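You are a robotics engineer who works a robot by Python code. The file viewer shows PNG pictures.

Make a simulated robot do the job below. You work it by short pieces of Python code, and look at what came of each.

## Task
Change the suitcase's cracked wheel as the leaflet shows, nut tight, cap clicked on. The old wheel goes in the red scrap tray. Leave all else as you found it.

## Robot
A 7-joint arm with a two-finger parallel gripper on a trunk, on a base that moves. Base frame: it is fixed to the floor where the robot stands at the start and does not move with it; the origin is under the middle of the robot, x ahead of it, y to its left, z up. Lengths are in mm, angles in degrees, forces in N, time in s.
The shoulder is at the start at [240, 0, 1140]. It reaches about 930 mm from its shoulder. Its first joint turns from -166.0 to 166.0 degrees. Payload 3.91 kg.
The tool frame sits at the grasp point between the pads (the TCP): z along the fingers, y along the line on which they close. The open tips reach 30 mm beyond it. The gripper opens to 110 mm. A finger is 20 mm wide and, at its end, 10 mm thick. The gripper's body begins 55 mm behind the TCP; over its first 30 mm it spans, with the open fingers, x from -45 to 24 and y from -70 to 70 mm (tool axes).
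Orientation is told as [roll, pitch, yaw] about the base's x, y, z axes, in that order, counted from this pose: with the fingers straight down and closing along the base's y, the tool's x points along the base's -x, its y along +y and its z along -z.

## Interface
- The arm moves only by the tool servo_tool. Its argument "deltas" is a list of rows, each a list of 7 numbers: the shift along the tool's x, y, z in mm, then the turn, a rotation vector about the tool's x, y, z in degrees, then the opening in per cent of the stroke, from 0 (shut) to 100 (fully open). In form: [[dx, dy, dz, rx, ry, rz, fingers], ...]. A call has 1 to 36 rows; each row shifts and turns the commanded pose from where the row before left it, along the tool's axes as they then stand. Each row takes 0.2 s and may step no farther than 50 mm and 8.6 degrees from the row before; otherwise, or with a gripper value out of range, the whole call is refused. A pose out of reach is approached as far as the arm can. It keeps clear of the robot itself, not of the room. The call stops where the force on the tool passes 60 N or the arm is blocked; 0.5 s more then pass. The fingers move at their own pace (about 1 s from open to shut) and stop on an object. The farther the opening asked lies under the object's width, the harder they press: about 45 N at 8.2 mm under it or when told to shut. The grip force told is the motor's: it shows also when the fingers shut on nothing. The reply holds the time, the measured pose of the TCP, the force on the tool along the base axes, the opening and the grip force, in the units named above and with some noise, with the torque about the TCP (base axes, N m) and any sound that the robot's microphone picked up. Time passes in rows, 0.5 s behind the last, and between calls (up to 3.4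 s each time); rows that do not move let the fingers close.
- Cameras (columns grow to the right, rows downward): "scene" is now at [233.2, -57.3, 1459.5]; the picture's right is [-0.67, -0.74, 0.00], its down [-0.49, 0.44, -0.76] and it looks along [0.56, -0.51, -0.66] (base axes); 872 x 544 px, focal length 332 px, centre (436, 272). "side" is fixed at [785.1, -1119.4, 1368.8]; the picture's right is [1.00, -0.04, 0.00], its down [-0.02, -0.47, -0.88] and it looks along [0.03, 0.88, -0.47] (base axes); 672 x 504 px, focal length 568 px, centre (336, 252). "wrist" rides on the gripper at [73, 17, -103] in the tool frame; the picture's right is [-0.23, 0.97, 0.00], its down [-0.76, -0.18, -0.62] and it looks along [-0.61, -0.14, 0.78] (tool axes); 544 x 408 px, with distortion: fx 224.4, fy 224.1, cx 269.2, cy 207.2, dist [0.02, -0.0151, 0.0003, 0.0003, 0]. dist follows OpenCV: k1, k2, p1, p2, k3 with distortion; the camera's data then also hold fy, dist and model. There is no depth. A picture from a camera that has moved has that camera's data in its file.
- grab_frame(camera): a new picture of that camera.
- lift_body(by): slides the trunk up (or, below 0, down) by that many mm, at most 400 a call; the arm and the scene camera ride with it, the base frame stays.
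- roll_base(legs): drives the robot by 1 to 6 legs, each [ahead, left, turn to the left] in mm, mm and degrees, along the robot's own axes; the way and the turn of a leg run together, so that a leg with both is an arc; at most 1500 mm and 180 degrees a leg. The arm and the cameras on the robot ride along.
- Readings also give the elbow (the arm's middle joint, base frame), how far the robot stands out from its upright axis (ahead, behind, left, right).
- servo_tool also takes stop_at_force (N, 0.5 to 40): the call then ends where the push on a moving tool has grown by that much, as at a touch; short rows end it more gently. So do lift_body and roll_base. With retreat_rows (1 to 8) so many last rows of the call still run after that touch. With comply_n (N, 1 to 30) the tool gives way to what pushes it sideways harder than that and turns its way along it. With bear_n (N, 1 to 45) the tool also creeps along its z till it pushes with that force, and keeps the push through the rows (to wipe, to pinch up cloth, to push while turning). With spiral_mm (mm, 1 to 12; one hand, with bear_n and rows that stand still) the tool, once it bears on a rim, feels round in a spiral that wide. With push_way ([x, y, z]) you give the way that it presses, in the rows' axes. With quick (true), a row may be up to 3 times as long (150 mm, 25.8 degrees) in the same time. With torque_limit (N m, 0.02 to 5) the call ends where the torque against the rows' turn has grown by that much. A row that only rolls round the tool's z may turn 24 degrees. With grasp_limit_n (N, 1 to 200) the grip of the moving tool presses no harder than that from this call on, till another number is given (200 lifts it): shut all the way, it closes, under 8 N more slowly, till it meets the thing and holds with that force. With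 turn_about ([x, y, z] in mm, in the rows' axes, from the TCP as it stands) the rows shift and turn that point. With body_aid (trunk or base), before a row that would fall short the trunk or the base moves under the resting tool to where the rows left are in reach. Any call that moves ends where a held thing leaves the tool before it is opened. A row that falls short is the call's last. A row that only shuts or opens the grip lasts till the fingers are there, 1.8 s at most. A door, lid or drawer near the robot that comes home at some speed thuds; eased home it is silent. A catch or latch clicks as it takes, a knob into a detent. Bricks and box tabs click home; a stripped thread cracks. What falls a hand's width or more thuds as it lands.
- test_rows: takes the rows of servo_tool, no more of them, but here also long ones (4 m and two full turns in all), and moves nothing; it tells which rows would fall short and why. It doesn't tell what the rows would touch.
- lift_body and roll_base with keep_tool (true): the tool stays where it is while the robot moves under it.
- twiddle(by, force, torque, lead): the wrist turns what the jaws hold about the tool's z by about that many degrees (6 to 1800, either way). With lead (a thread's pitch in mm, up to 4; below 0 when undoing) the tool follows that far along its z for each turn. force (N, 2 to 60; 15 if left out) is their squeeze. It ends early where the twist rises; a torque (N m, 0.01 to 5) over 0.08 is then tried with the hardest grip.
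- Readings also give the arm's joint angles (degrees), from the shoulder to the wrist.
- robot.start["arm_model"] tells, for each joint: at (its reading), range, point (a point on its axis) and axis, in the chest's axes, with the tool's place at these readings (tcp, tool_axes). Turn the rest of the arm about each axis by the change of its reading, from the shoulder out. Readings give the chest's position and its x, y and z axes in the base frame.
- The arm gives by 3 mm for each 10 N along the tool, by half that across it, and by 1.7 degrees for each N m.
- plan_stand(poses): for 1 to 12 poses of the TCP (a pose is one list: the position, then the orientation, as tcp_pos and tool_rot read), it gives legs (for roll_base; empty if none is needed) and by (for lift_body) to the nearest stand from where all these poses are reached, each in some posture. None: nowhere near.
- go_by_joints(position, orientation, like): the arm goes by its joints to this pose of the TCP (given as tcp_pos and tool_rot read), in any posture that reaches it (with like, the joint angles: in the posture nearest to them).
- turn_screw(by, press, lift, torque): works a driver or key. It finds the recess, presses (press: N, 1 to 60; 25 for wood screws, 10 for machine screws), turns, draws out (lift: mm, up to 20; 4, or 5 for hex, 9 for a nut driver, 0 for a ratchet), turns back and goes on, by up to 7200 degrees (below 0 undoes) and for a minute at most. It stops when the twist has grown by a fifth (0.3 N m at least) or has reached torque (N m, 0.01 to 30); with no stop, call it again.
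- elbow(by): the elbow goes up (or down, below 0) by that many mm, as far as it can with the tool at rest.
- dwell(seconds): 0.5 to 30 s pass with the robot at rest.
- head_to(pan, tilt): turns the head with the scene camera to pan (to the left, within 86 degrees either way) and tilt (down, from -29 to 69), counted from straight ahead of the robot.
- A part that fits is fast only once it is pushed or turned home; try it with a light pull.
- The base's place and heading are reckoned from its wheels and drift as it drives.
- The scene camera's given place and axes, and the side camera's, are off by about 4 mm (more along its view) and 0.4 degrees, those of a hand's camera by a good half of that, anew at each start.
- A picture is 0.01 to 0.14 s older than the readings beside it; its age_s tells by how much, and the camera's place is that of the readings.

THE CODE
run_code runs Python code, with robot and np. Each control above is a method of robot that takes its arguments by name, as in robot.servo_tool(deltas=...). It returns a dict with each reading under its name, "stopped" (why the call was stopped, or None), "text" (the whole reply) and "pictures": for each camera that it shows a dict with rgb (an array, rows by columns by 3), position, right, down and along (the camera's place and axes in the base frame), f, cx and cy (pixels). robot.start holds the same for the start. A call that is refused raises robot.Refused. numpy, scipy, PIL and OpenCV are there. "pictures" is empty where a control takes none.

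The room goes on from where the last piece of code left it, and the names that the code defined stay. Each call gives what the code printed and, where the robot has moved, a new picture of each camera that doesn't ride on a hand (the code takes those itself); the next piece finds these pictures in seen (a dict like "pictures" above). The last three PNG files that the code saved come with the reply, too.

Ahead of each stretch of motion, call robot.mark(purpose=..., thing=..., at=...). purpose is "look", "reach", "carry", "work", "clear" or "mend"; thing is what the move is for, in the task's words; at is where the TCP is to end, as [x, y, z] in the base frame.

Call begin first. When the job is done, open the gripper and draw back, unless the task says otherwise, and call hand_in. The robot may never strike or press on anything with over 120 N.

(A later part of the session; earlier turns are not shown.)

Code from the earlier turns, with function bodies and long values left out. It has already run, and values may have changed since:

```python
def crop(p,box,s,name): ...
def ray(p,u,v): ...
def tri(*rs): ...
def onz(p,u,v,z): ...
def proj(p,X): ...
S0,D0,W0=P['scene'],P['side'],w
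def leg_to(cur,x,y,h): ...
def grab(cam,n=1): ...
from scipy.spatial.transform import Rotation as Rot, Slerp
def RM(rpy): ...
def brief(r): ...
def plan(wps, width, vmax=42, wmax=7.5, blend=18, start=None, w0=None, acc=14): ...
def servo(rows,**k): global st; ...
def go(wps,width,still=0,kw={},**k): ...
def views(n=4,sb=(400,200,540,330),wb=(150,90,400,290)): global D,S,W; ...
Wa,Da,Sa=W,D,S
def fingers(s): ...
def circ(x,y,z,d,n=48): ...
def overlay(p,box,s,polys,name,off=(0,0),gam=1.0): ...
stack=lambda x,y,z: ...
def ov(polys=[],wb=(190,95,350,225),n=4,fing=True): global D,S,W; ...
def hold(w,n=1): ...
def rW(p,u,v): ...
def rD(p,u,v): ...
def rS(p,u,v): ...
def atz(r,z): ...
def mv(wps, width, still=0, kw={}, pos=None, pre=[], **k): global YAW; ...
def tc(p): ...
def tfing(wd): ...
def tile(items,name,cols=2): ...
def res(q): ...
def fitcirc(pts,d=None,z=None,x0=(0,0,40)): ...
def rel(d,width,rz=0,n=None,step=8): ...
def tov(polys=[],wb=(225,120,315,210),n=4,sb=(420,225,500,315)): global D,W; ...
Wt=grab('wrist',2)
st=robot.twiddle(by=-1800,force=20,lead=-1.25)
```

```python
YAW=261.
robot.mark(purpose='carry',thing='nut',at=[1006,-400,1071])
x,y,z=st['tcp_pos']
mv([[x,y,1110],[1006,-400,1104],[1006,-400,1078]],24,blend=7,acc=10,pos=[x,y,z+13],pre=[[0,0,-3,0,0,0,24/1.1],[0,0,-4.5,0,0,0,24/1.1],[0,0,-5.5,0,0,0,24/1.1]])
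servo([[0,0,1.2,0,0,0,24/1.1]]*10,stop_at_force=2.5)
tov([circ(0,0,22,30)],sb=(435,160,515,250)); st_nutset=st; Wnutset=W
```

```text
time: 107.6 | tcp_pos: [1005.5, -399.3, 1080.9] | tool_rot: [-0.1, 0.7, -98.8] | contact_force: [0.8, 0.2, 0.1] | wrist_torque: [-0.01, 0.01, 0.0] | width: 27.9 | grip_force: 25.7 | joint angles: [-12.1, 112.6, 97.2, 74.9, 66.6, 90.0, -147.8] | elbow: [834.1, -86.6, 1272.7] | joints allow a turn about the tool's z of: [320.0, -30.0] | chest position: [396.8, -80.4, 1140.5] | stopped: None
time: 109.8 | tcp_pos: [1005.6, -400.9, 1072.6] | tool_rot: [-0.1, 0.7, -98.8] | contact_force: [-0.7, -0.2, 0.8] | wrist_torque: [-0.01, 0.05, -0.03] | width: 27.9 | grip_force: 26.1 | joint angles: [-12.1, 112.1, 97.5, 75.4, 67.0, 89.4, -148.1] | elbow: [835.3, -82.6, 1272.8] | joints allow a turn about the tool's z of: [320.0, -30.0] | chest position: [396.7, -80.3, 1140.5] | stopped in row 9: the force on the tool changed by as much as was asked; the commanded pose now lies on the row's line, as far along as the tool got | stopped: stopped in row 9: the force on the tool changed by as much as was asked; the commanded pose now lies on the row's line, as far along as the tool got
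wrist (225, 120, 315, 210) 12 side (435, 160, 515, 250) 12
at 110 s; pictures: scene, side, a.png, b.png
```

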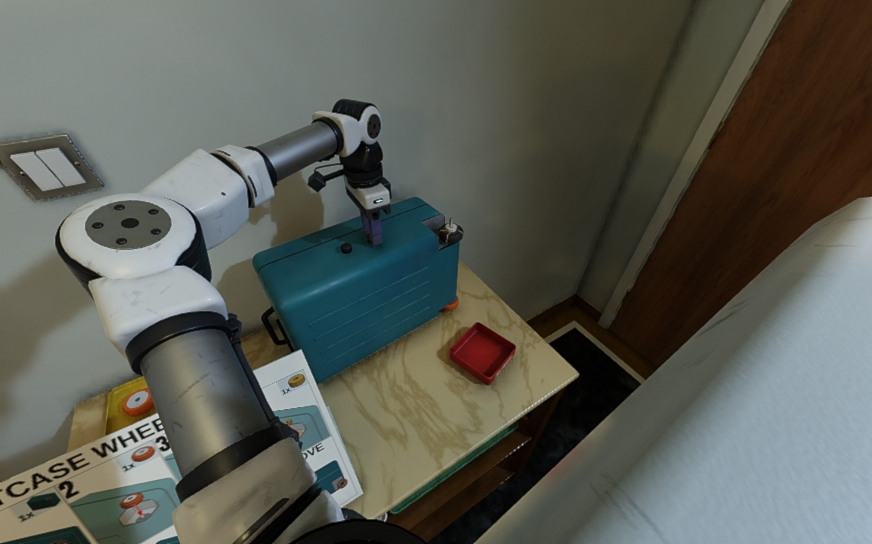

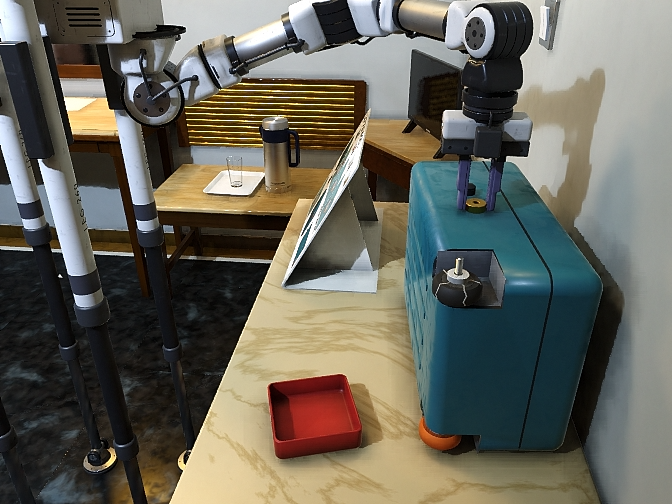

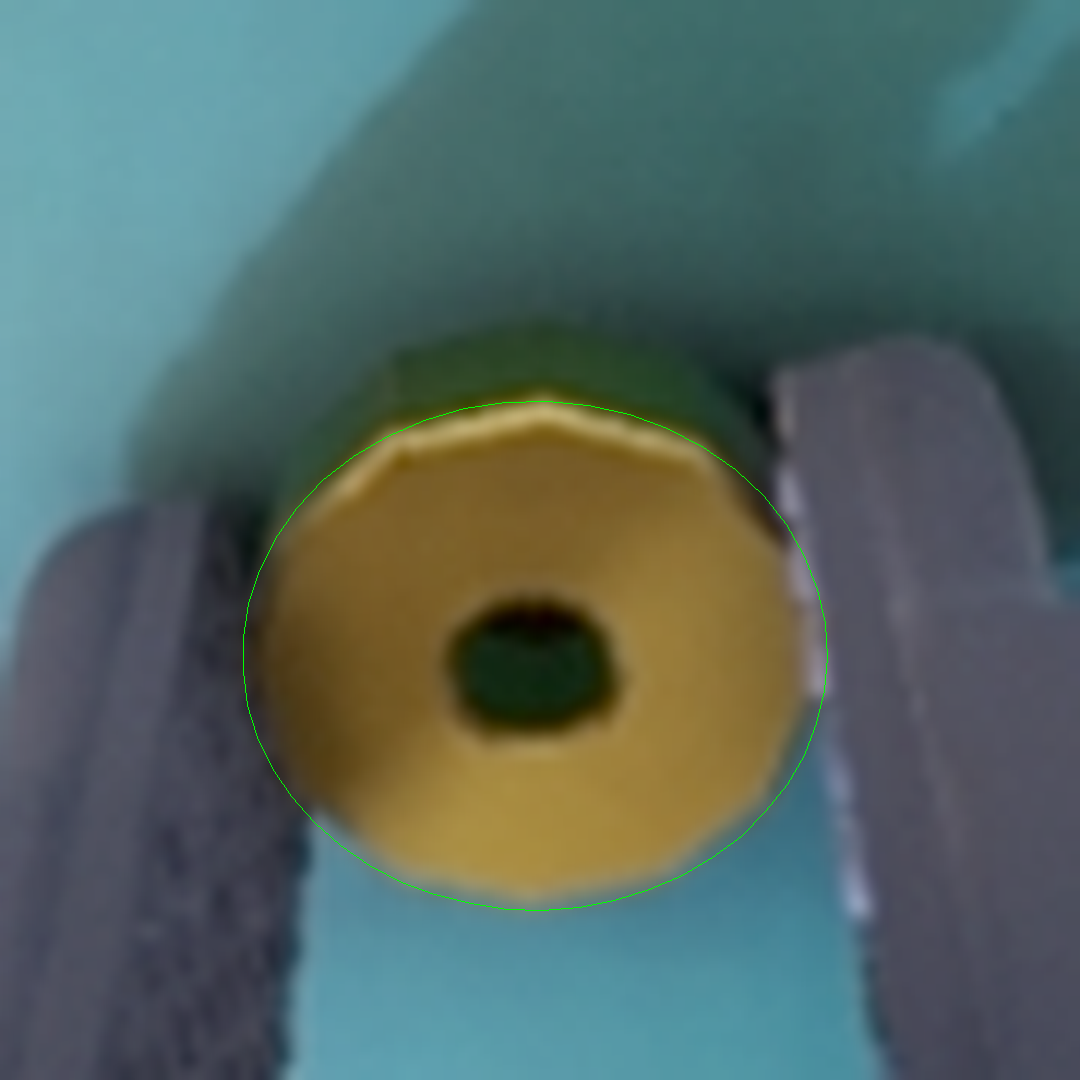

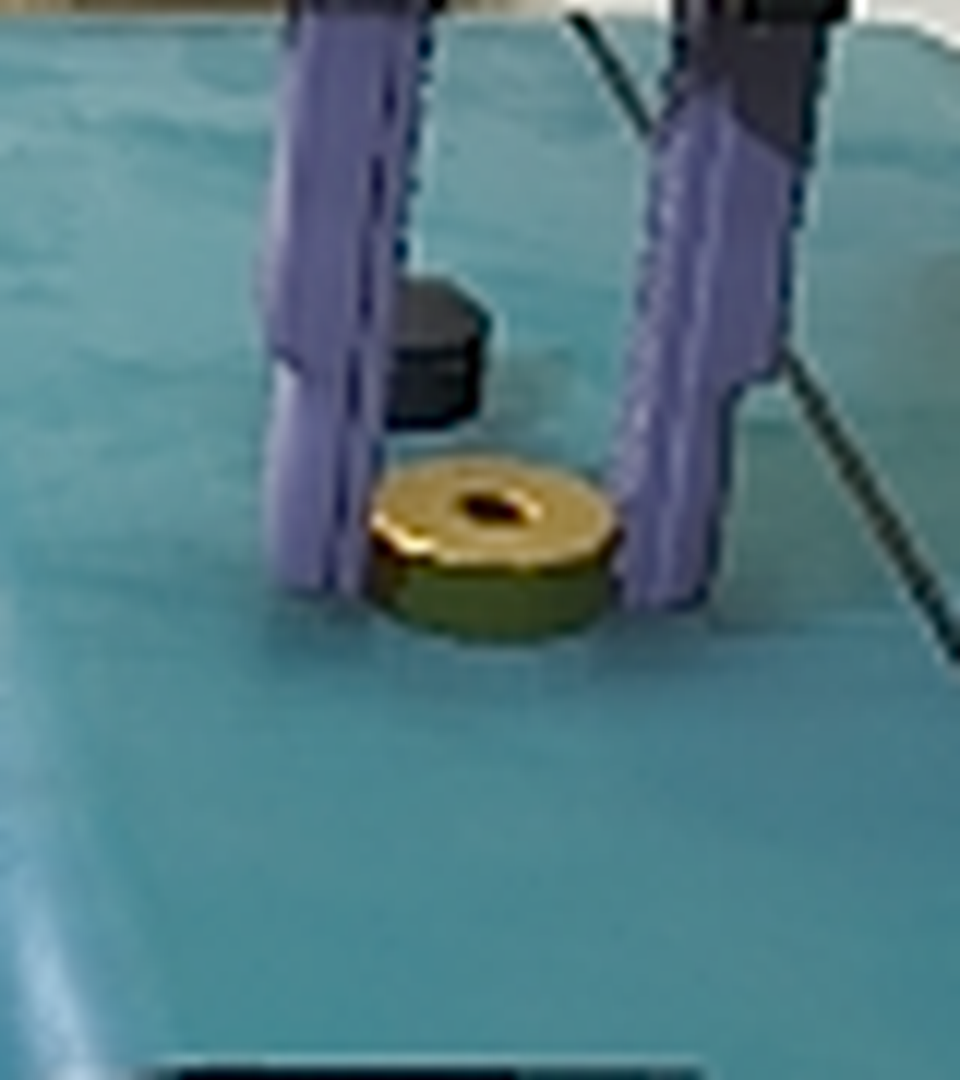

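```python
robot.mark(purpose='clear',thing='nut',at=[1005.6,-401,1072.6])
servo(hold(42,2)); Wnutfree=grab('wrist',3)
robot.mark(purpose='reach',thing='spacer',at=[943.6,-567,1059])
mv([[1005.6,-401,1103],[943.6,-567,1103,251],[943.6,-567,1066]],42,blend=8,acc=10)
tov([circ(0,0,st['tcp_pos'][2]-1035.5,26),circ(0,0,st['tcp_pos'][2]-1055,7)]); Ws0,sts0=W,st
```

```text
time: 110.8 | tcp_pos: [1005.6, -400.9, 1072.6] | tool_rot: [-0.1, 0.7, -98.8] | contact_force: [-0.6, 0.2, 0.8] | mean force: [0.13, 0.07, 0.03] | wrist_torque: [-0.01, -0.01, 0.01] | width: 42.1 | grip_force: 0.0 | joint angles: [-12.1, 112.1, 97.5, 75.4, 67.0, 89.4, -148.1] | elbow: [835.3, -82.6, 1272.8] | joints allow a turn about the tool's z of: [320.0, -30.0] | chest position: [396.8, -80.3, 1140.5] | stopped: None
time: 113.3 | tcp_pos: [943.3, -566.8, 1065.8] | tool_rot: [-0.2, 0.8, -108.7] | contact_force: [-0.2, -0.4, -0.1] | wrist_torque: [-0.01, -0.02, -0.01] | width: 42.1 | grip_force: 0.0 | joint angles: [13.4, 108.4, 100.9, 56.6, 69.0, 92.0, -145.0] | elbow: [811.3, -231.2, 1248.5] | joints allow a turn about the tool's z of: [310.0, -30.0] | chest position: [396.8, -80.4, 1140.5] | stopped: None
wrist (225, 120, 315, 210) 12 side (420, 225, 500, 315) 12
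at 113 s; pictures: scene, side, a.png, b.png
```

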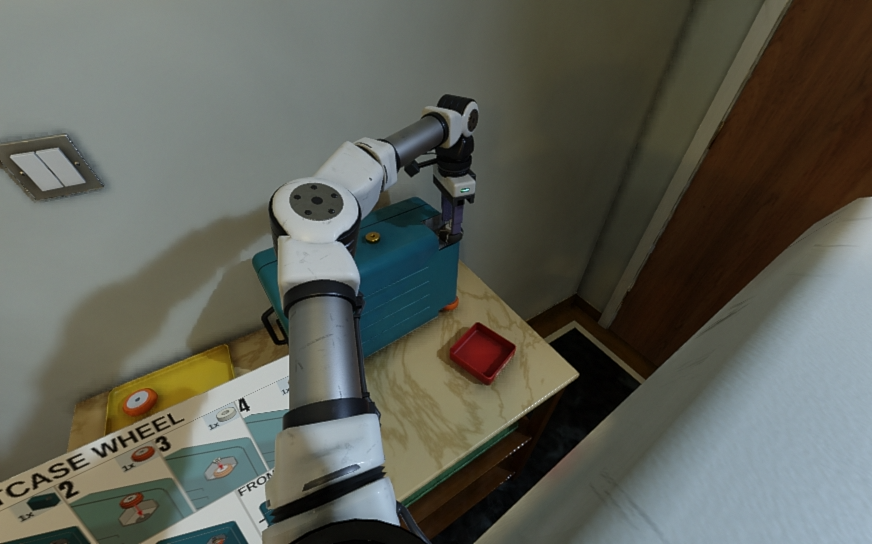

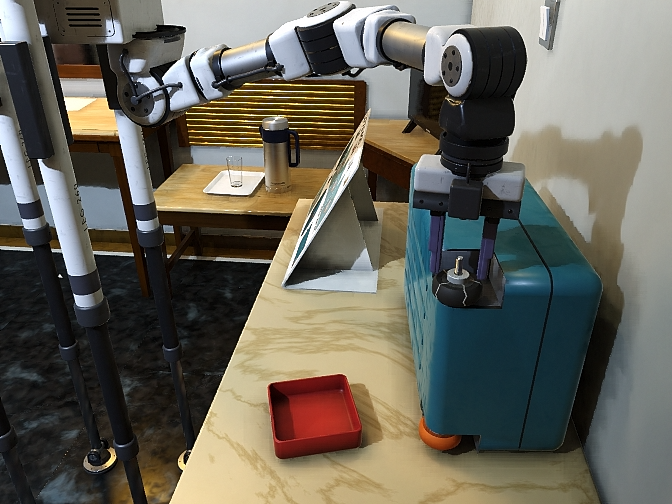

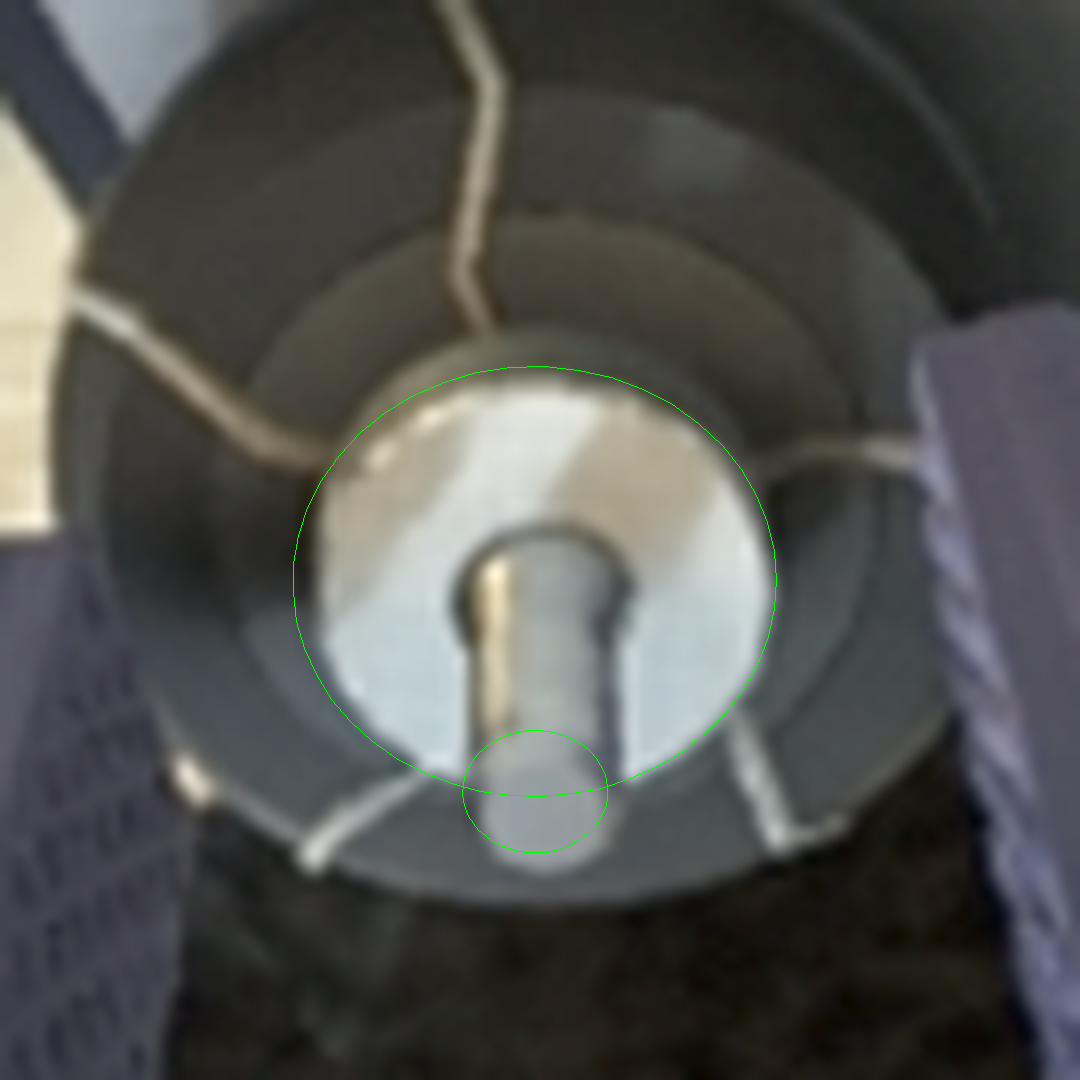

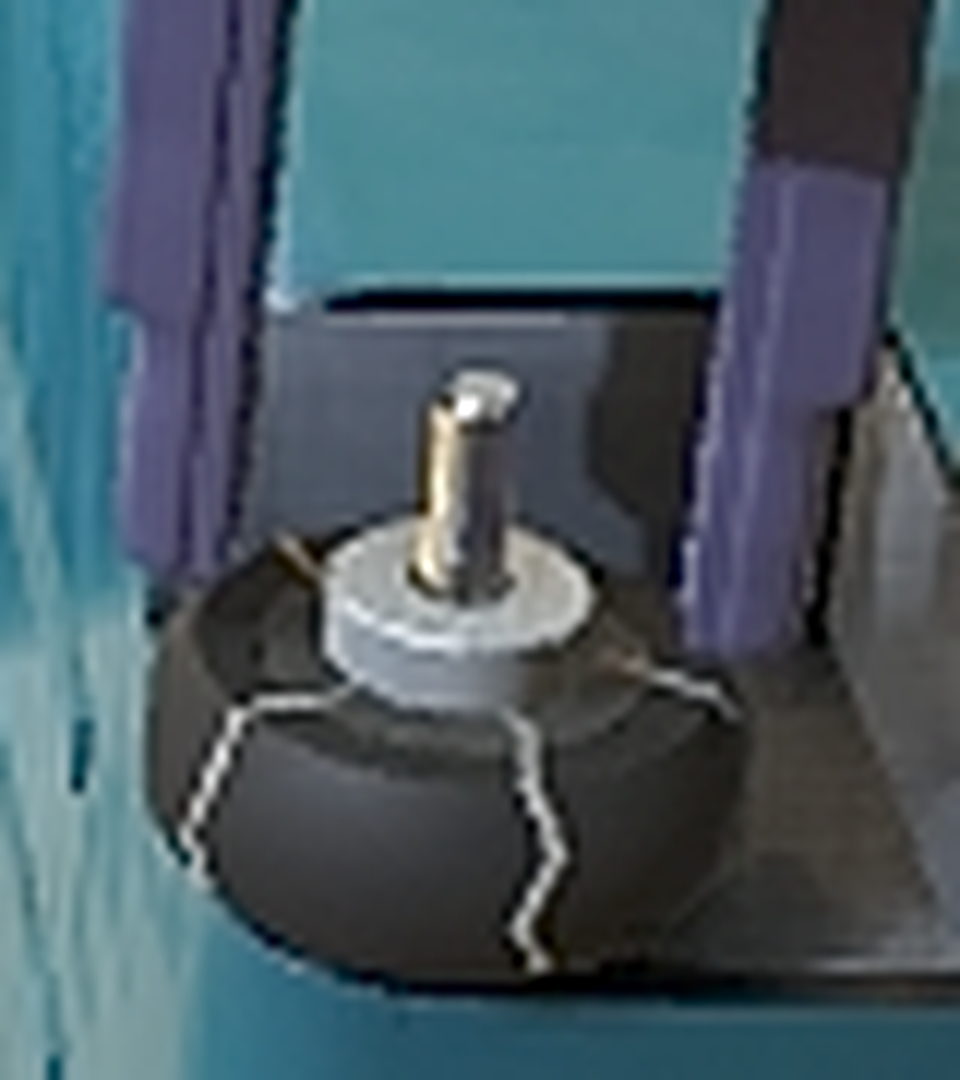

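```python
servo(rel([-1.0,.35,6.2],32,n=2)+hold(0,4),grasp_limit_n=22)
tov([circ(0,0,24.5,25),circ(0,0,4.5,7)]); Ws1,Ds1,sts1=W,D,st
```

```text
time: 115.6 | tcp_pos: [943.9, -566.2, 1058.1] | tool_rot: [-0.1, 0.8, -108.7] | contact_force: [0.3, -0.6, -0.4] | mean force: [-0.34, -0.06, 0.25] | wrist_torque: [-0.01, 0.0, 0.0] | width: 23.0 | grip_force: 20.4 | joint angles: [13.4, 107.9, 101.2, 56.8, 69.3, 91.4, -145.1] | elbow: [815.0, -232.5, 1244.2] | joints allow a turn about the tool's z of: [310.0, -30.0] | chest position: [396.8, -80.3, 1140.5] | stopped: None
wrist (225, 120, 315, 210) 12 side (420, 225, 500, 315) 12
at 116 s; pictures: scene, side, a.png, b.png
```

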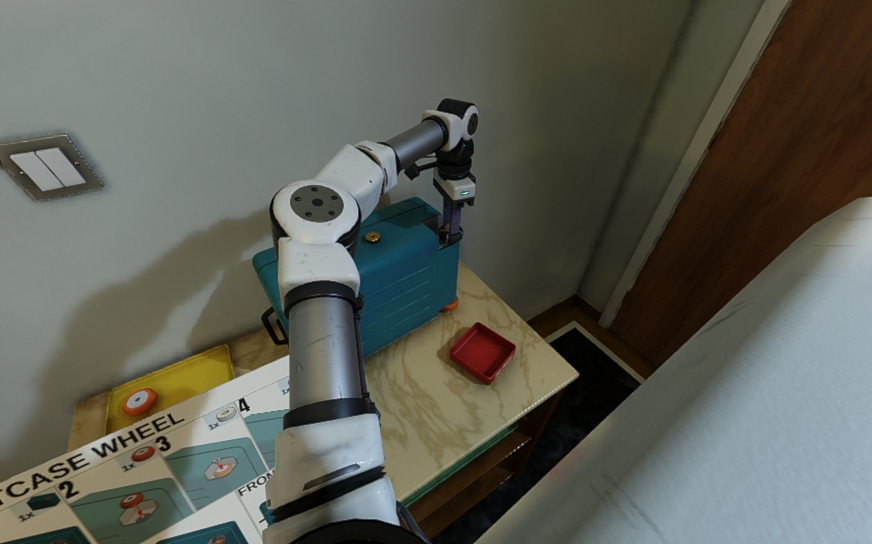

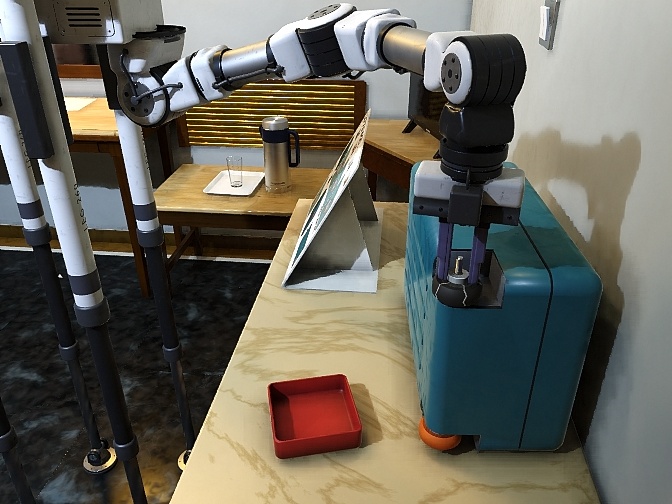

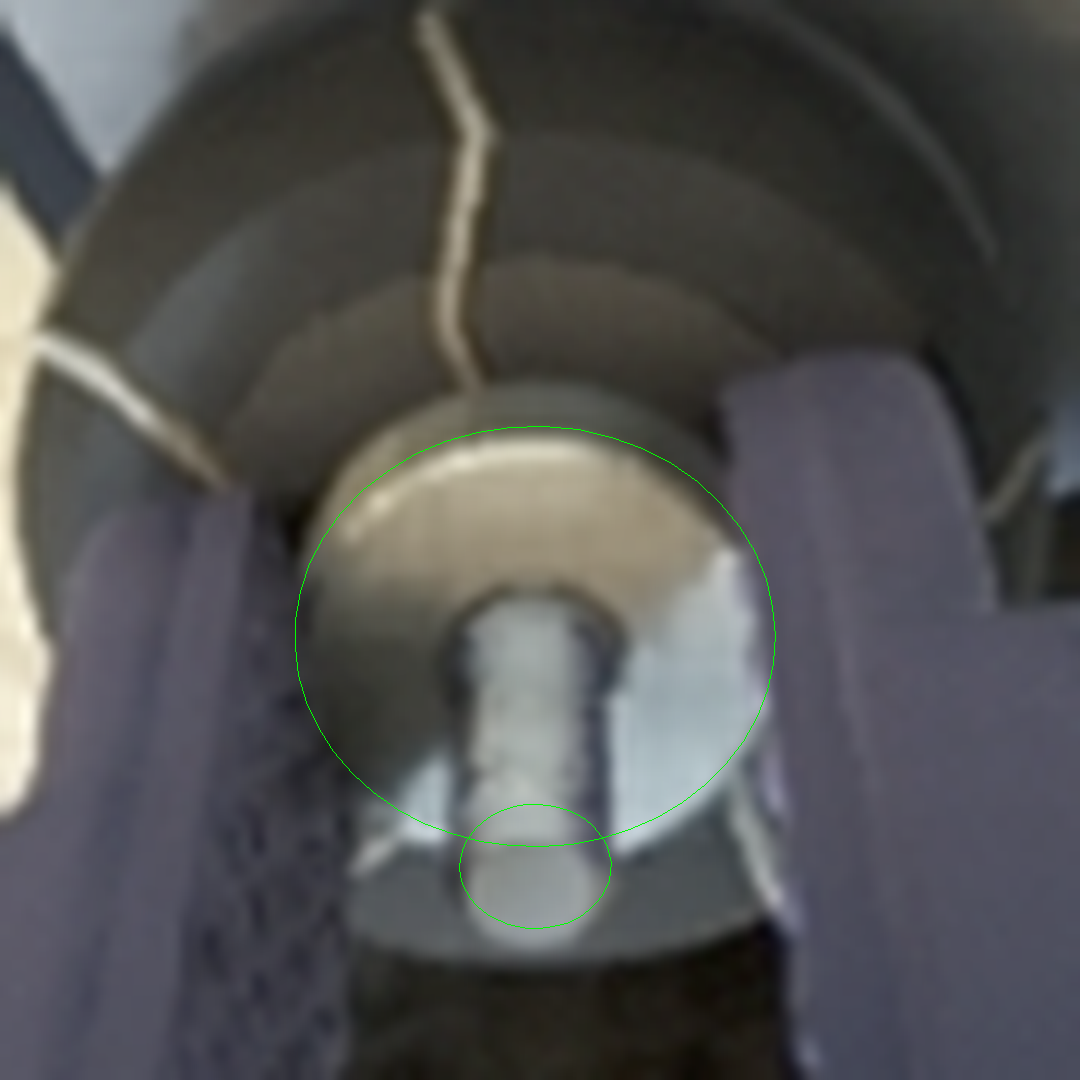

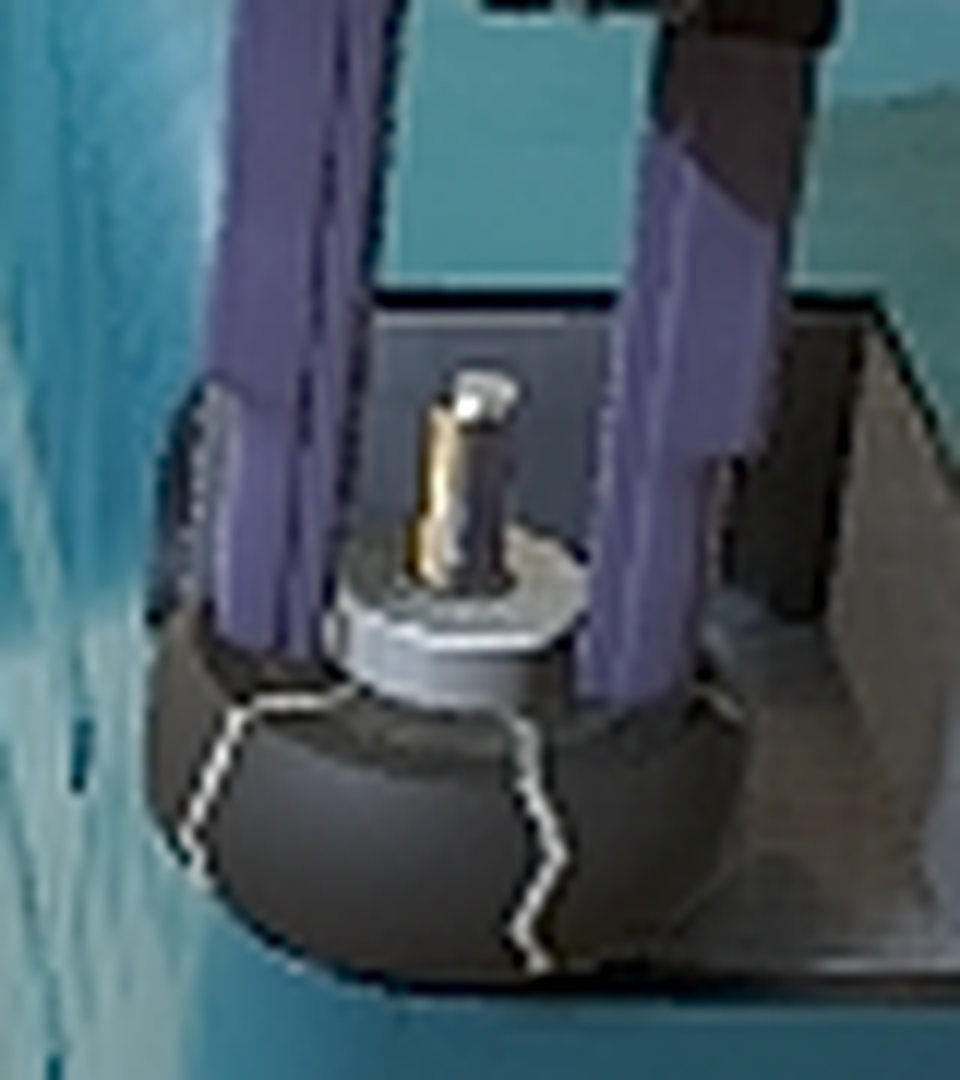

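```python
robot.mark(purpose='carry',thing='spacer',at=[1002,-460,1070])
servo([[0,0,-d,0,0,0,0] for d in (2,4,6,6,6,5)])
Ws2=grab('wrist',3);Ds2=grab('side',3);sts2=st
x,y,z=st['tcp_pos']
if abs(st['contact_force'][2])<4 and st['width']>20:
    mv([[x,y,1108],[1002,-460,1100],[1002,-460,1077]],0,blend=6,acc=10)
    servo([[0,0,1.2,0,0,0,0]]*10,stop_at_force=2.5)
tov([circ(0,0,23.5,24)],sb=(445,175,525,265)); st_spset=st; Wspset=W
overlay(Ds2,(420,225,500,315),8,[],'c.png',gam=.7)
```

```text
time: 117.3 | tcp_pos: [943.4, -567.5, 1087.4] | tool_rot: [-0.2, 0.8, -108.7] | contact_force: [0.7, -0.6, 0.2] | wrist_torque: [-0.02, 0.02, -0.04] | width: 22.3 | grip_force: 22.1 | joint angles: [14.7, 109.7, 100.4, 53.7, 68.4, 94.3, -143.9] | elbow: [803.9, -240.2, 1256.9] | joints allow a turn about the tool's z of: [310.0, -30.0] | chest position: [396.7, -80.5, 1140.5] | stopped: None
time: 119.4 | tcp_pos: [1002.3, -459.9, 1077.4] | tool_rot: [-0.1, 0.8, -108.6] | contact_force: [-0.1, 0.2, 0.3] | wrist_torque: [-0.01, -0.01, 0.03] | width: 22.3 | grip_force: 22.7 | joint angles: [-2.2, 110.8, 98.7, 65.7, 68.0, 91.6, -138.7] | elbow: [832.4, -140.6, 1265.7] | joints allow a turn about the tool's z of: [310.0, -40.0] | chest position: [396.7, -80.4, 1140.5] | stopped: None
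time: 121.3 | tcp_pos: [1002.0, -459.9, 1071.3] | tool_rot: [-0.1, 0.8, -108.6] | contact_force: [-0.1, -0.1, 0.4] | wrist_torque: [0.0, 0.0, -0.03] | width: 22.3 | grip_force: 22.4 | joint angles: [-2.4, 110.3, 99.0, 66.3, 68.3, 91.0, -139.0] | elbow: [835.1, -143.8, 1259.3] | joints allow a turn about the tool's z of: [310.0, -40.0] | chest position: [396.7, -80.3, 1140.5] | stopped in row 7: the force on the tool changed by as much as was asked; the commanded pose now lies on the row's line, as far along as the tool got | stopped: stopped in row 7: the force on the tool changed by as much as was asked; the commanded pose now lies on the row's line, as far along as the tool got
wrist (225, 120, 315, 210) 12 side (445, 175, 525, 265) 12
at 121 s; pictures: scene, side, a.png, b.png, c.png
```

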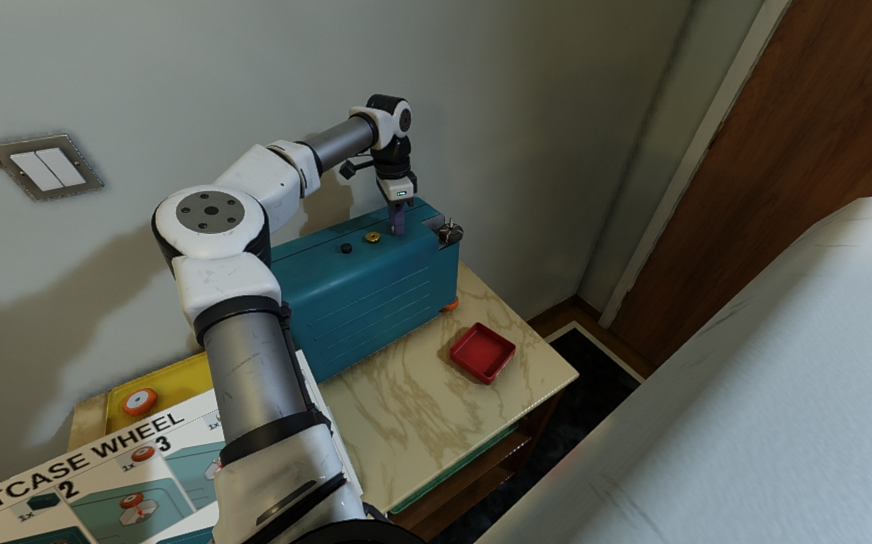

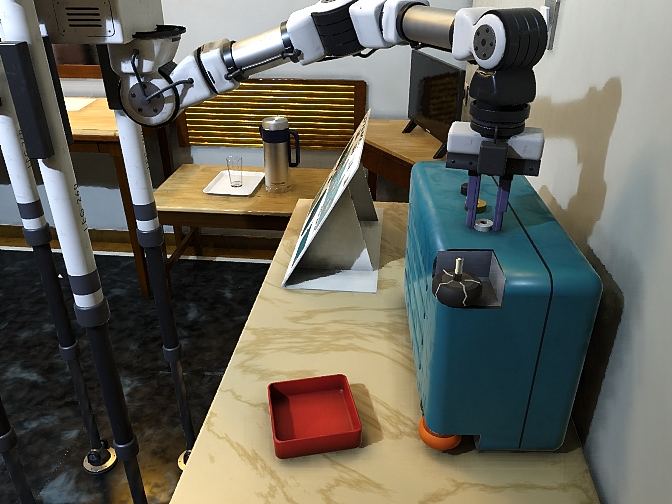

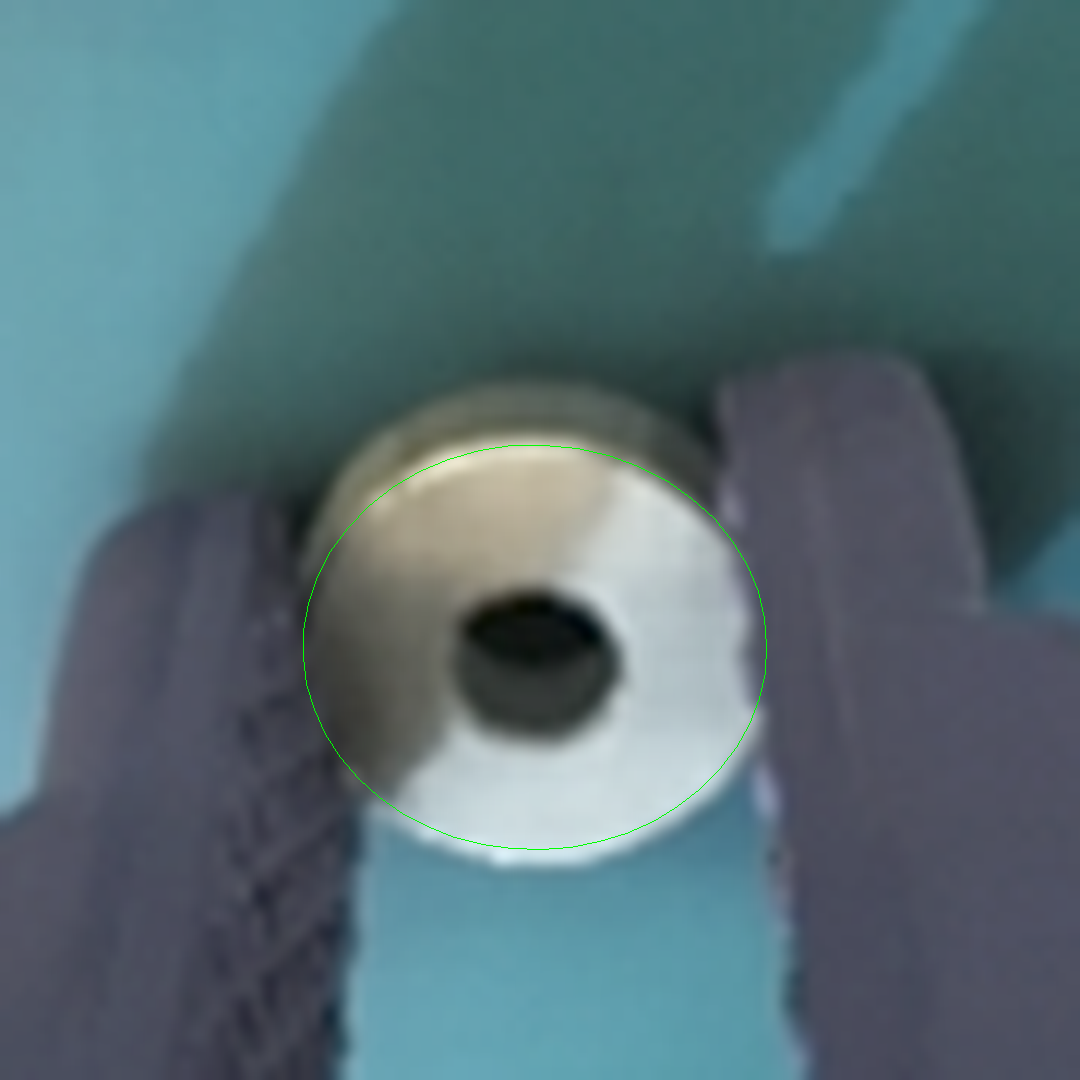

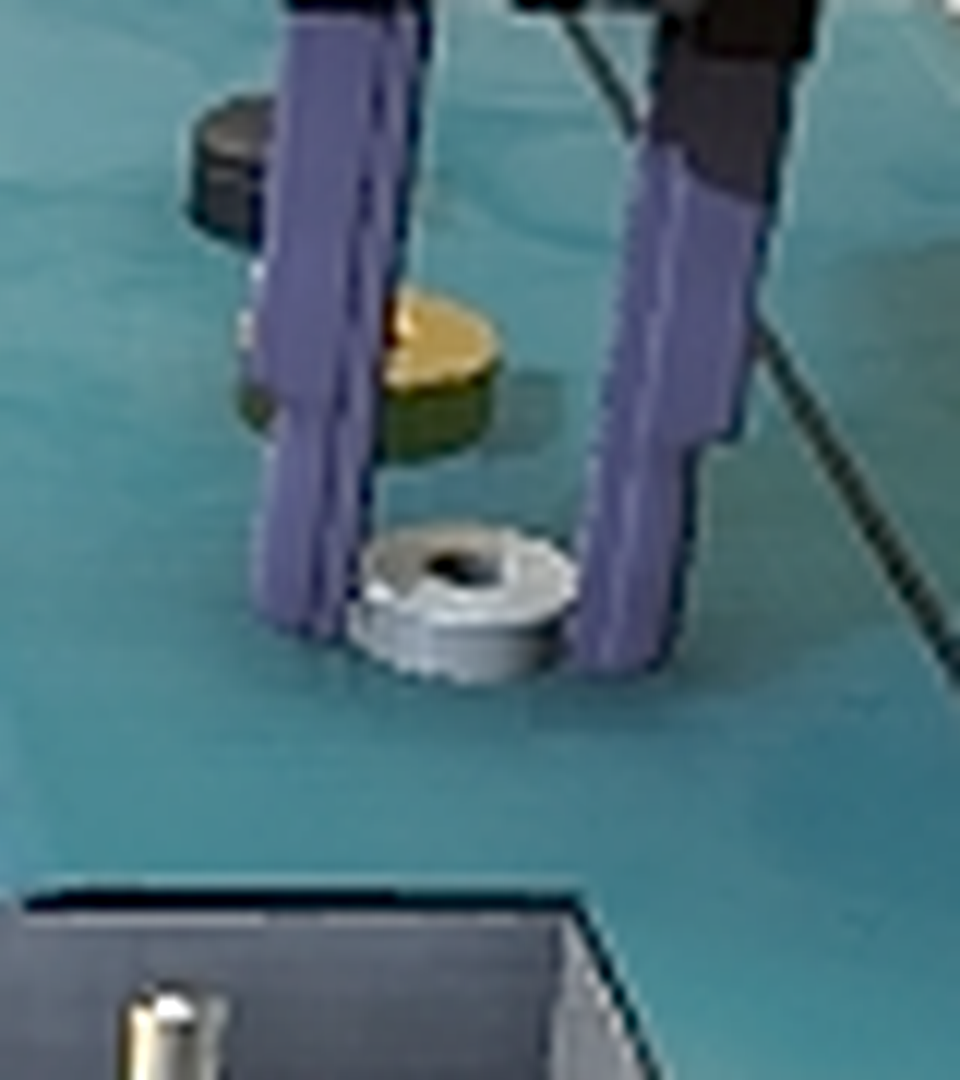

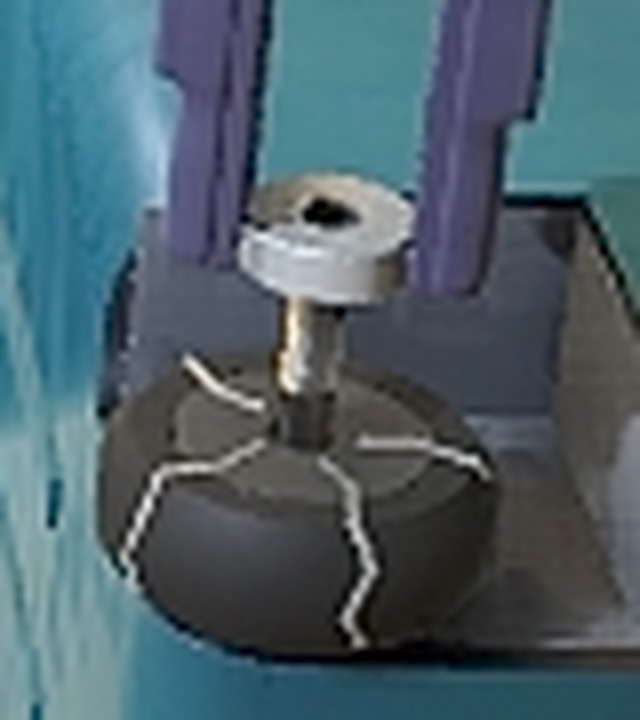

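```python
robot.mark(purpose='clear',thing='spacer',at=[1002,-460,1071.3])
servo(hold(40,2)); Wspfree=grab('wrist',3)
robot.mark(purpose='reach',thing='cracked wheel',at=[943.7,-566.8,1038])
mv([[1002,-460,1100],[943.7,-566.8,1100,221],[943.7,-566.8,1066]],70,blend=8,acc=10)
z=st['tcp_pos'][2]
tov([circ(0,0,z-1016,58),circ(0,0,z-1028,35),circ(0,0,z-1055,7)],wb=(180,80,360,240),sb=(410,215,510,315)); Ww0,stw0=W,st
```

```text
time: 122.5 | tcp_pos: [1002.0, -459.9, 1071.3] | tool_rot: [-0.1, 0.8, -108.6] | contact_force: [-0.2, 0.3, 0.4] | mean force: [-0.05, 0.16, 0.07] | wrist_torque: [0.0, -0.03, -0.02] | width: 40.3 | grip_force: 0.0 | joint angles: [-2.4, 110.3, 99.0, 66.3, 68.3, 91.0, -139.0] | elbow: [835.1, -143.8, 1259.3] | joints allow a turn about the tool's z of: [310.0, -40.0] | chest position: [396.8, -80.3, 1140.5] | stopped: None
time: 125.0 | tcp_pos: [944.3, -566.9, 1063.9] | tool_rot: [-0.6, 0.6, -138.7] | contact_force: [0.4, -0.1, -0.2] | wrist_torque: [-0.01, -0.01, 0.01] | width: 69.3 | grip_force: 0.1 | joint angles: [13.5, 107.1, 98.7, 56.1, 71.2, 93.3, -115.2] | elbow: [815.2, -232.8, 1240.7] | joints allow a turn about the tool's z of: [280.0, -60.0] | chest position: [396.7, -80.3, 1140.5] | stopped: None
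wrist (180, 80, 360, 240) 6 side (410, 215, 510, 315) 12
at 125 s; pictures: scene, side, a.png, b.png
```

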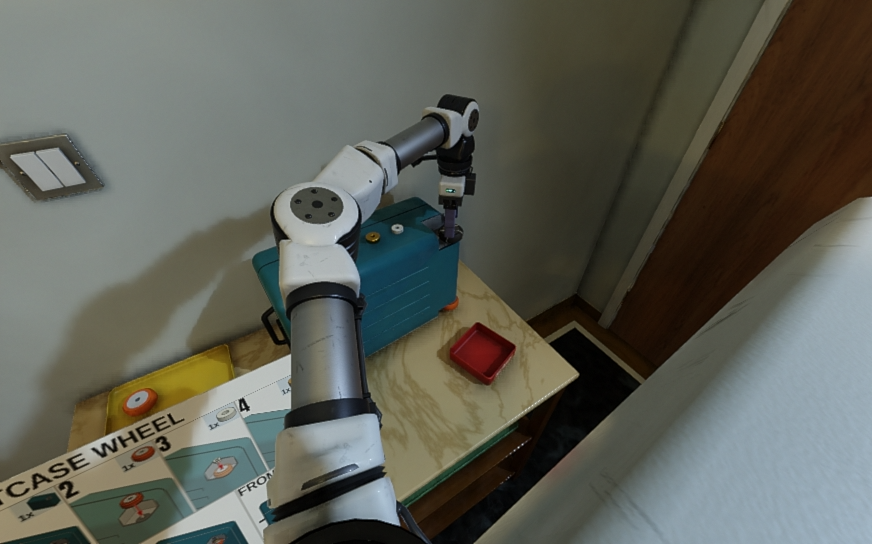

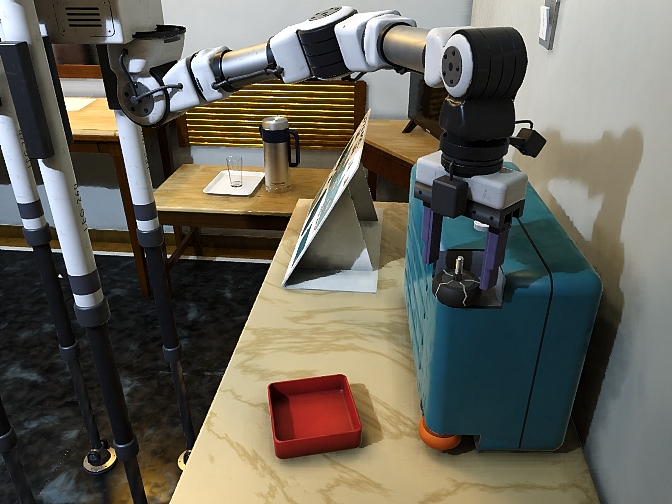

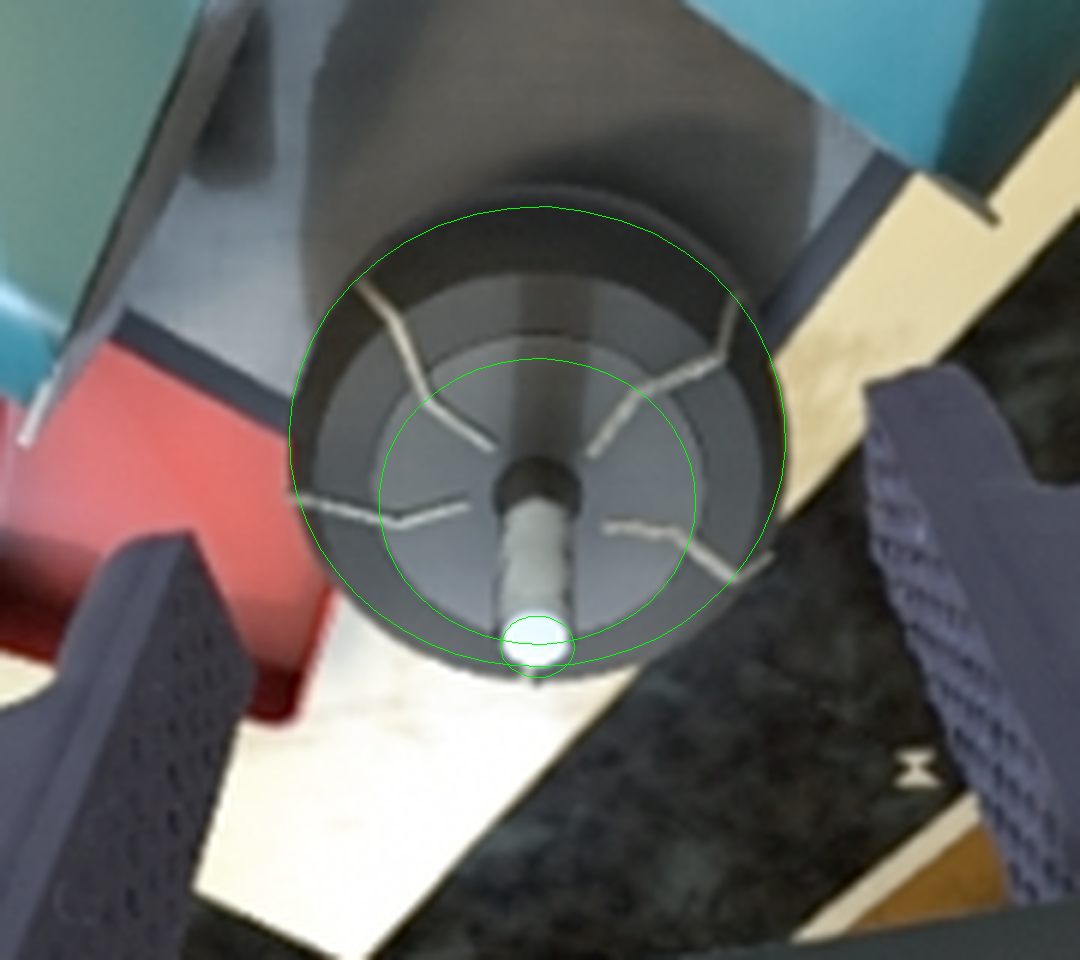

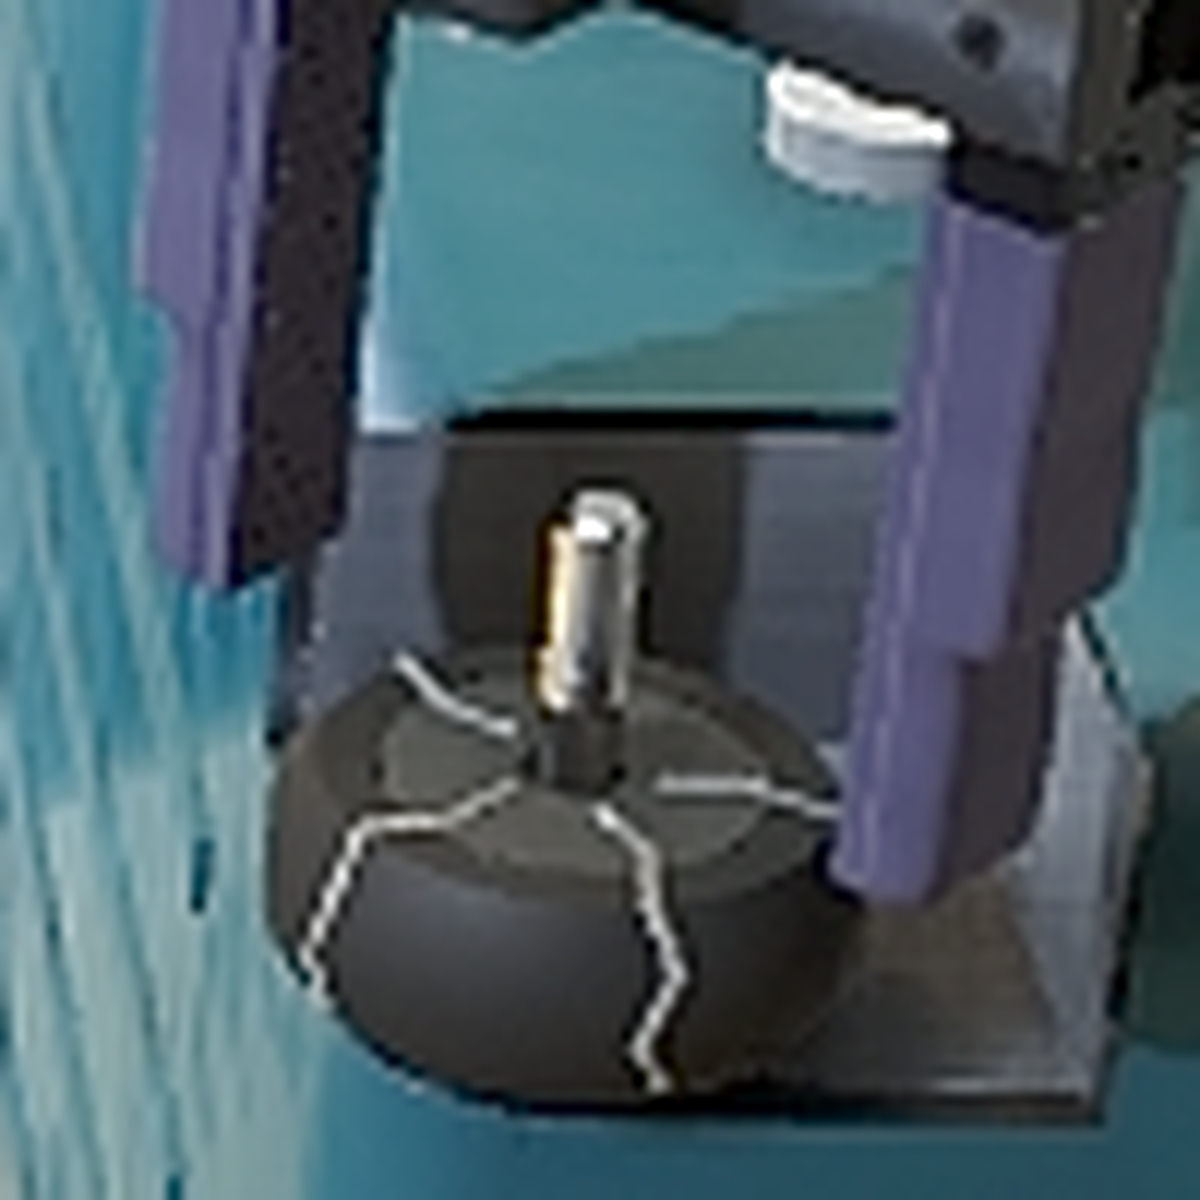

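```python
def level(rows,frac=1.0):
    # spread the correction of the measured tilt over the rows
    rp=st['tool_rot']; rv=Rot.from_matrix(RM(rp).T@RM([0,0,rp[2]])).as_rotvec(degrees=True)*frac/len(rows)
    return [r[:3]+[r[3]+float(rv[0]),r[4]+float(rv[1]),r[5],r[6]] for r in rows]
servo(level(rel([.8,.2,25.5],68,n=4)))
if np.linalg.norm(st['contact_force'])<3: servo(hold(0,4),grasp_limit_n=30)
z=st['tcp_pos'][2]
tov([circ(0,0,z-1016,58),circ(0,0,z-1028,35),circ(0,0,z-1055,7)],wb=(180,80,360,240),sb=(410,215,510,315)); Ww1,Dw1,stw1=W,D,st
print('tray',[atz(rS(Sa,u,v),795) for u,v in [(477,322),(516,346),(487,379),(449,353)]])
print('tray side',[atz(rD(D0,u,v),795) for u,v in [(268,384),(346,374),(362,430),(272,443)]])
```

```text
time: 126.1 | tcp_pos: [944.2, -565.0, 1038.6] | tool_rot: [-0.2, 0.2, -138.7] | contact_force: [0.4, 0.4, -0.2] | wrist_torque: [-0.03, -0.04, 0.03] | width: 69.3 | grip_force: 0.0 | joint angles: [12.2, 105.4, 99.3, 58.7, 72.1, 90.4, -116.2] | elbow: [818.1, -227.1, 1231.5] | joints allow a turn about the tool's z of: [290.0, -60.0] | chest position: [396.8, -80.3, 1140.5] | stopped: None
time: 127.7 | tcp_pos: [944.2, -565.0, 1038.7] | tool_rot: [-0.2, 0.2, -138.7] | contact_force: [0.5, -0.5, 0.4] | mean force: [-0.06, -0.03, 0.14] | wrist_torque: [-0.01, 0.01, -0.02] | width: 56.9 | grip_force: 25.3 | joint angles: [12.2, 105.4, 99.3, 58.7, 72.1, 90.3, -116.2] | elbow: [818.1, -227.1, 1231.5] | joints allow a turn about the tool's z of: [290.0, -60.0] | chest position: [396.8, -80.3, 1140.5] | stopped: None
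wrist (180, 80, 360, 240) 6 side (410, 215, 510, 315) 12
tray [array([ 838.4, -568.2,  795. ]), array([ 726.6, -586.9,  795. ]), array([ 711.7, -470.5,  795. ]), array([ 815.5, -451.6,  795. ])]
tray side [array([ 706.2, -474.7,  795. ]), array([ 822.1, -457.3,  795. ]), array([ 837.8, -569.3,  795. ]), array([ 719.3, -587.1,  795. ])]
at 128 s; pictures: scene, side, a.png, b.png
```

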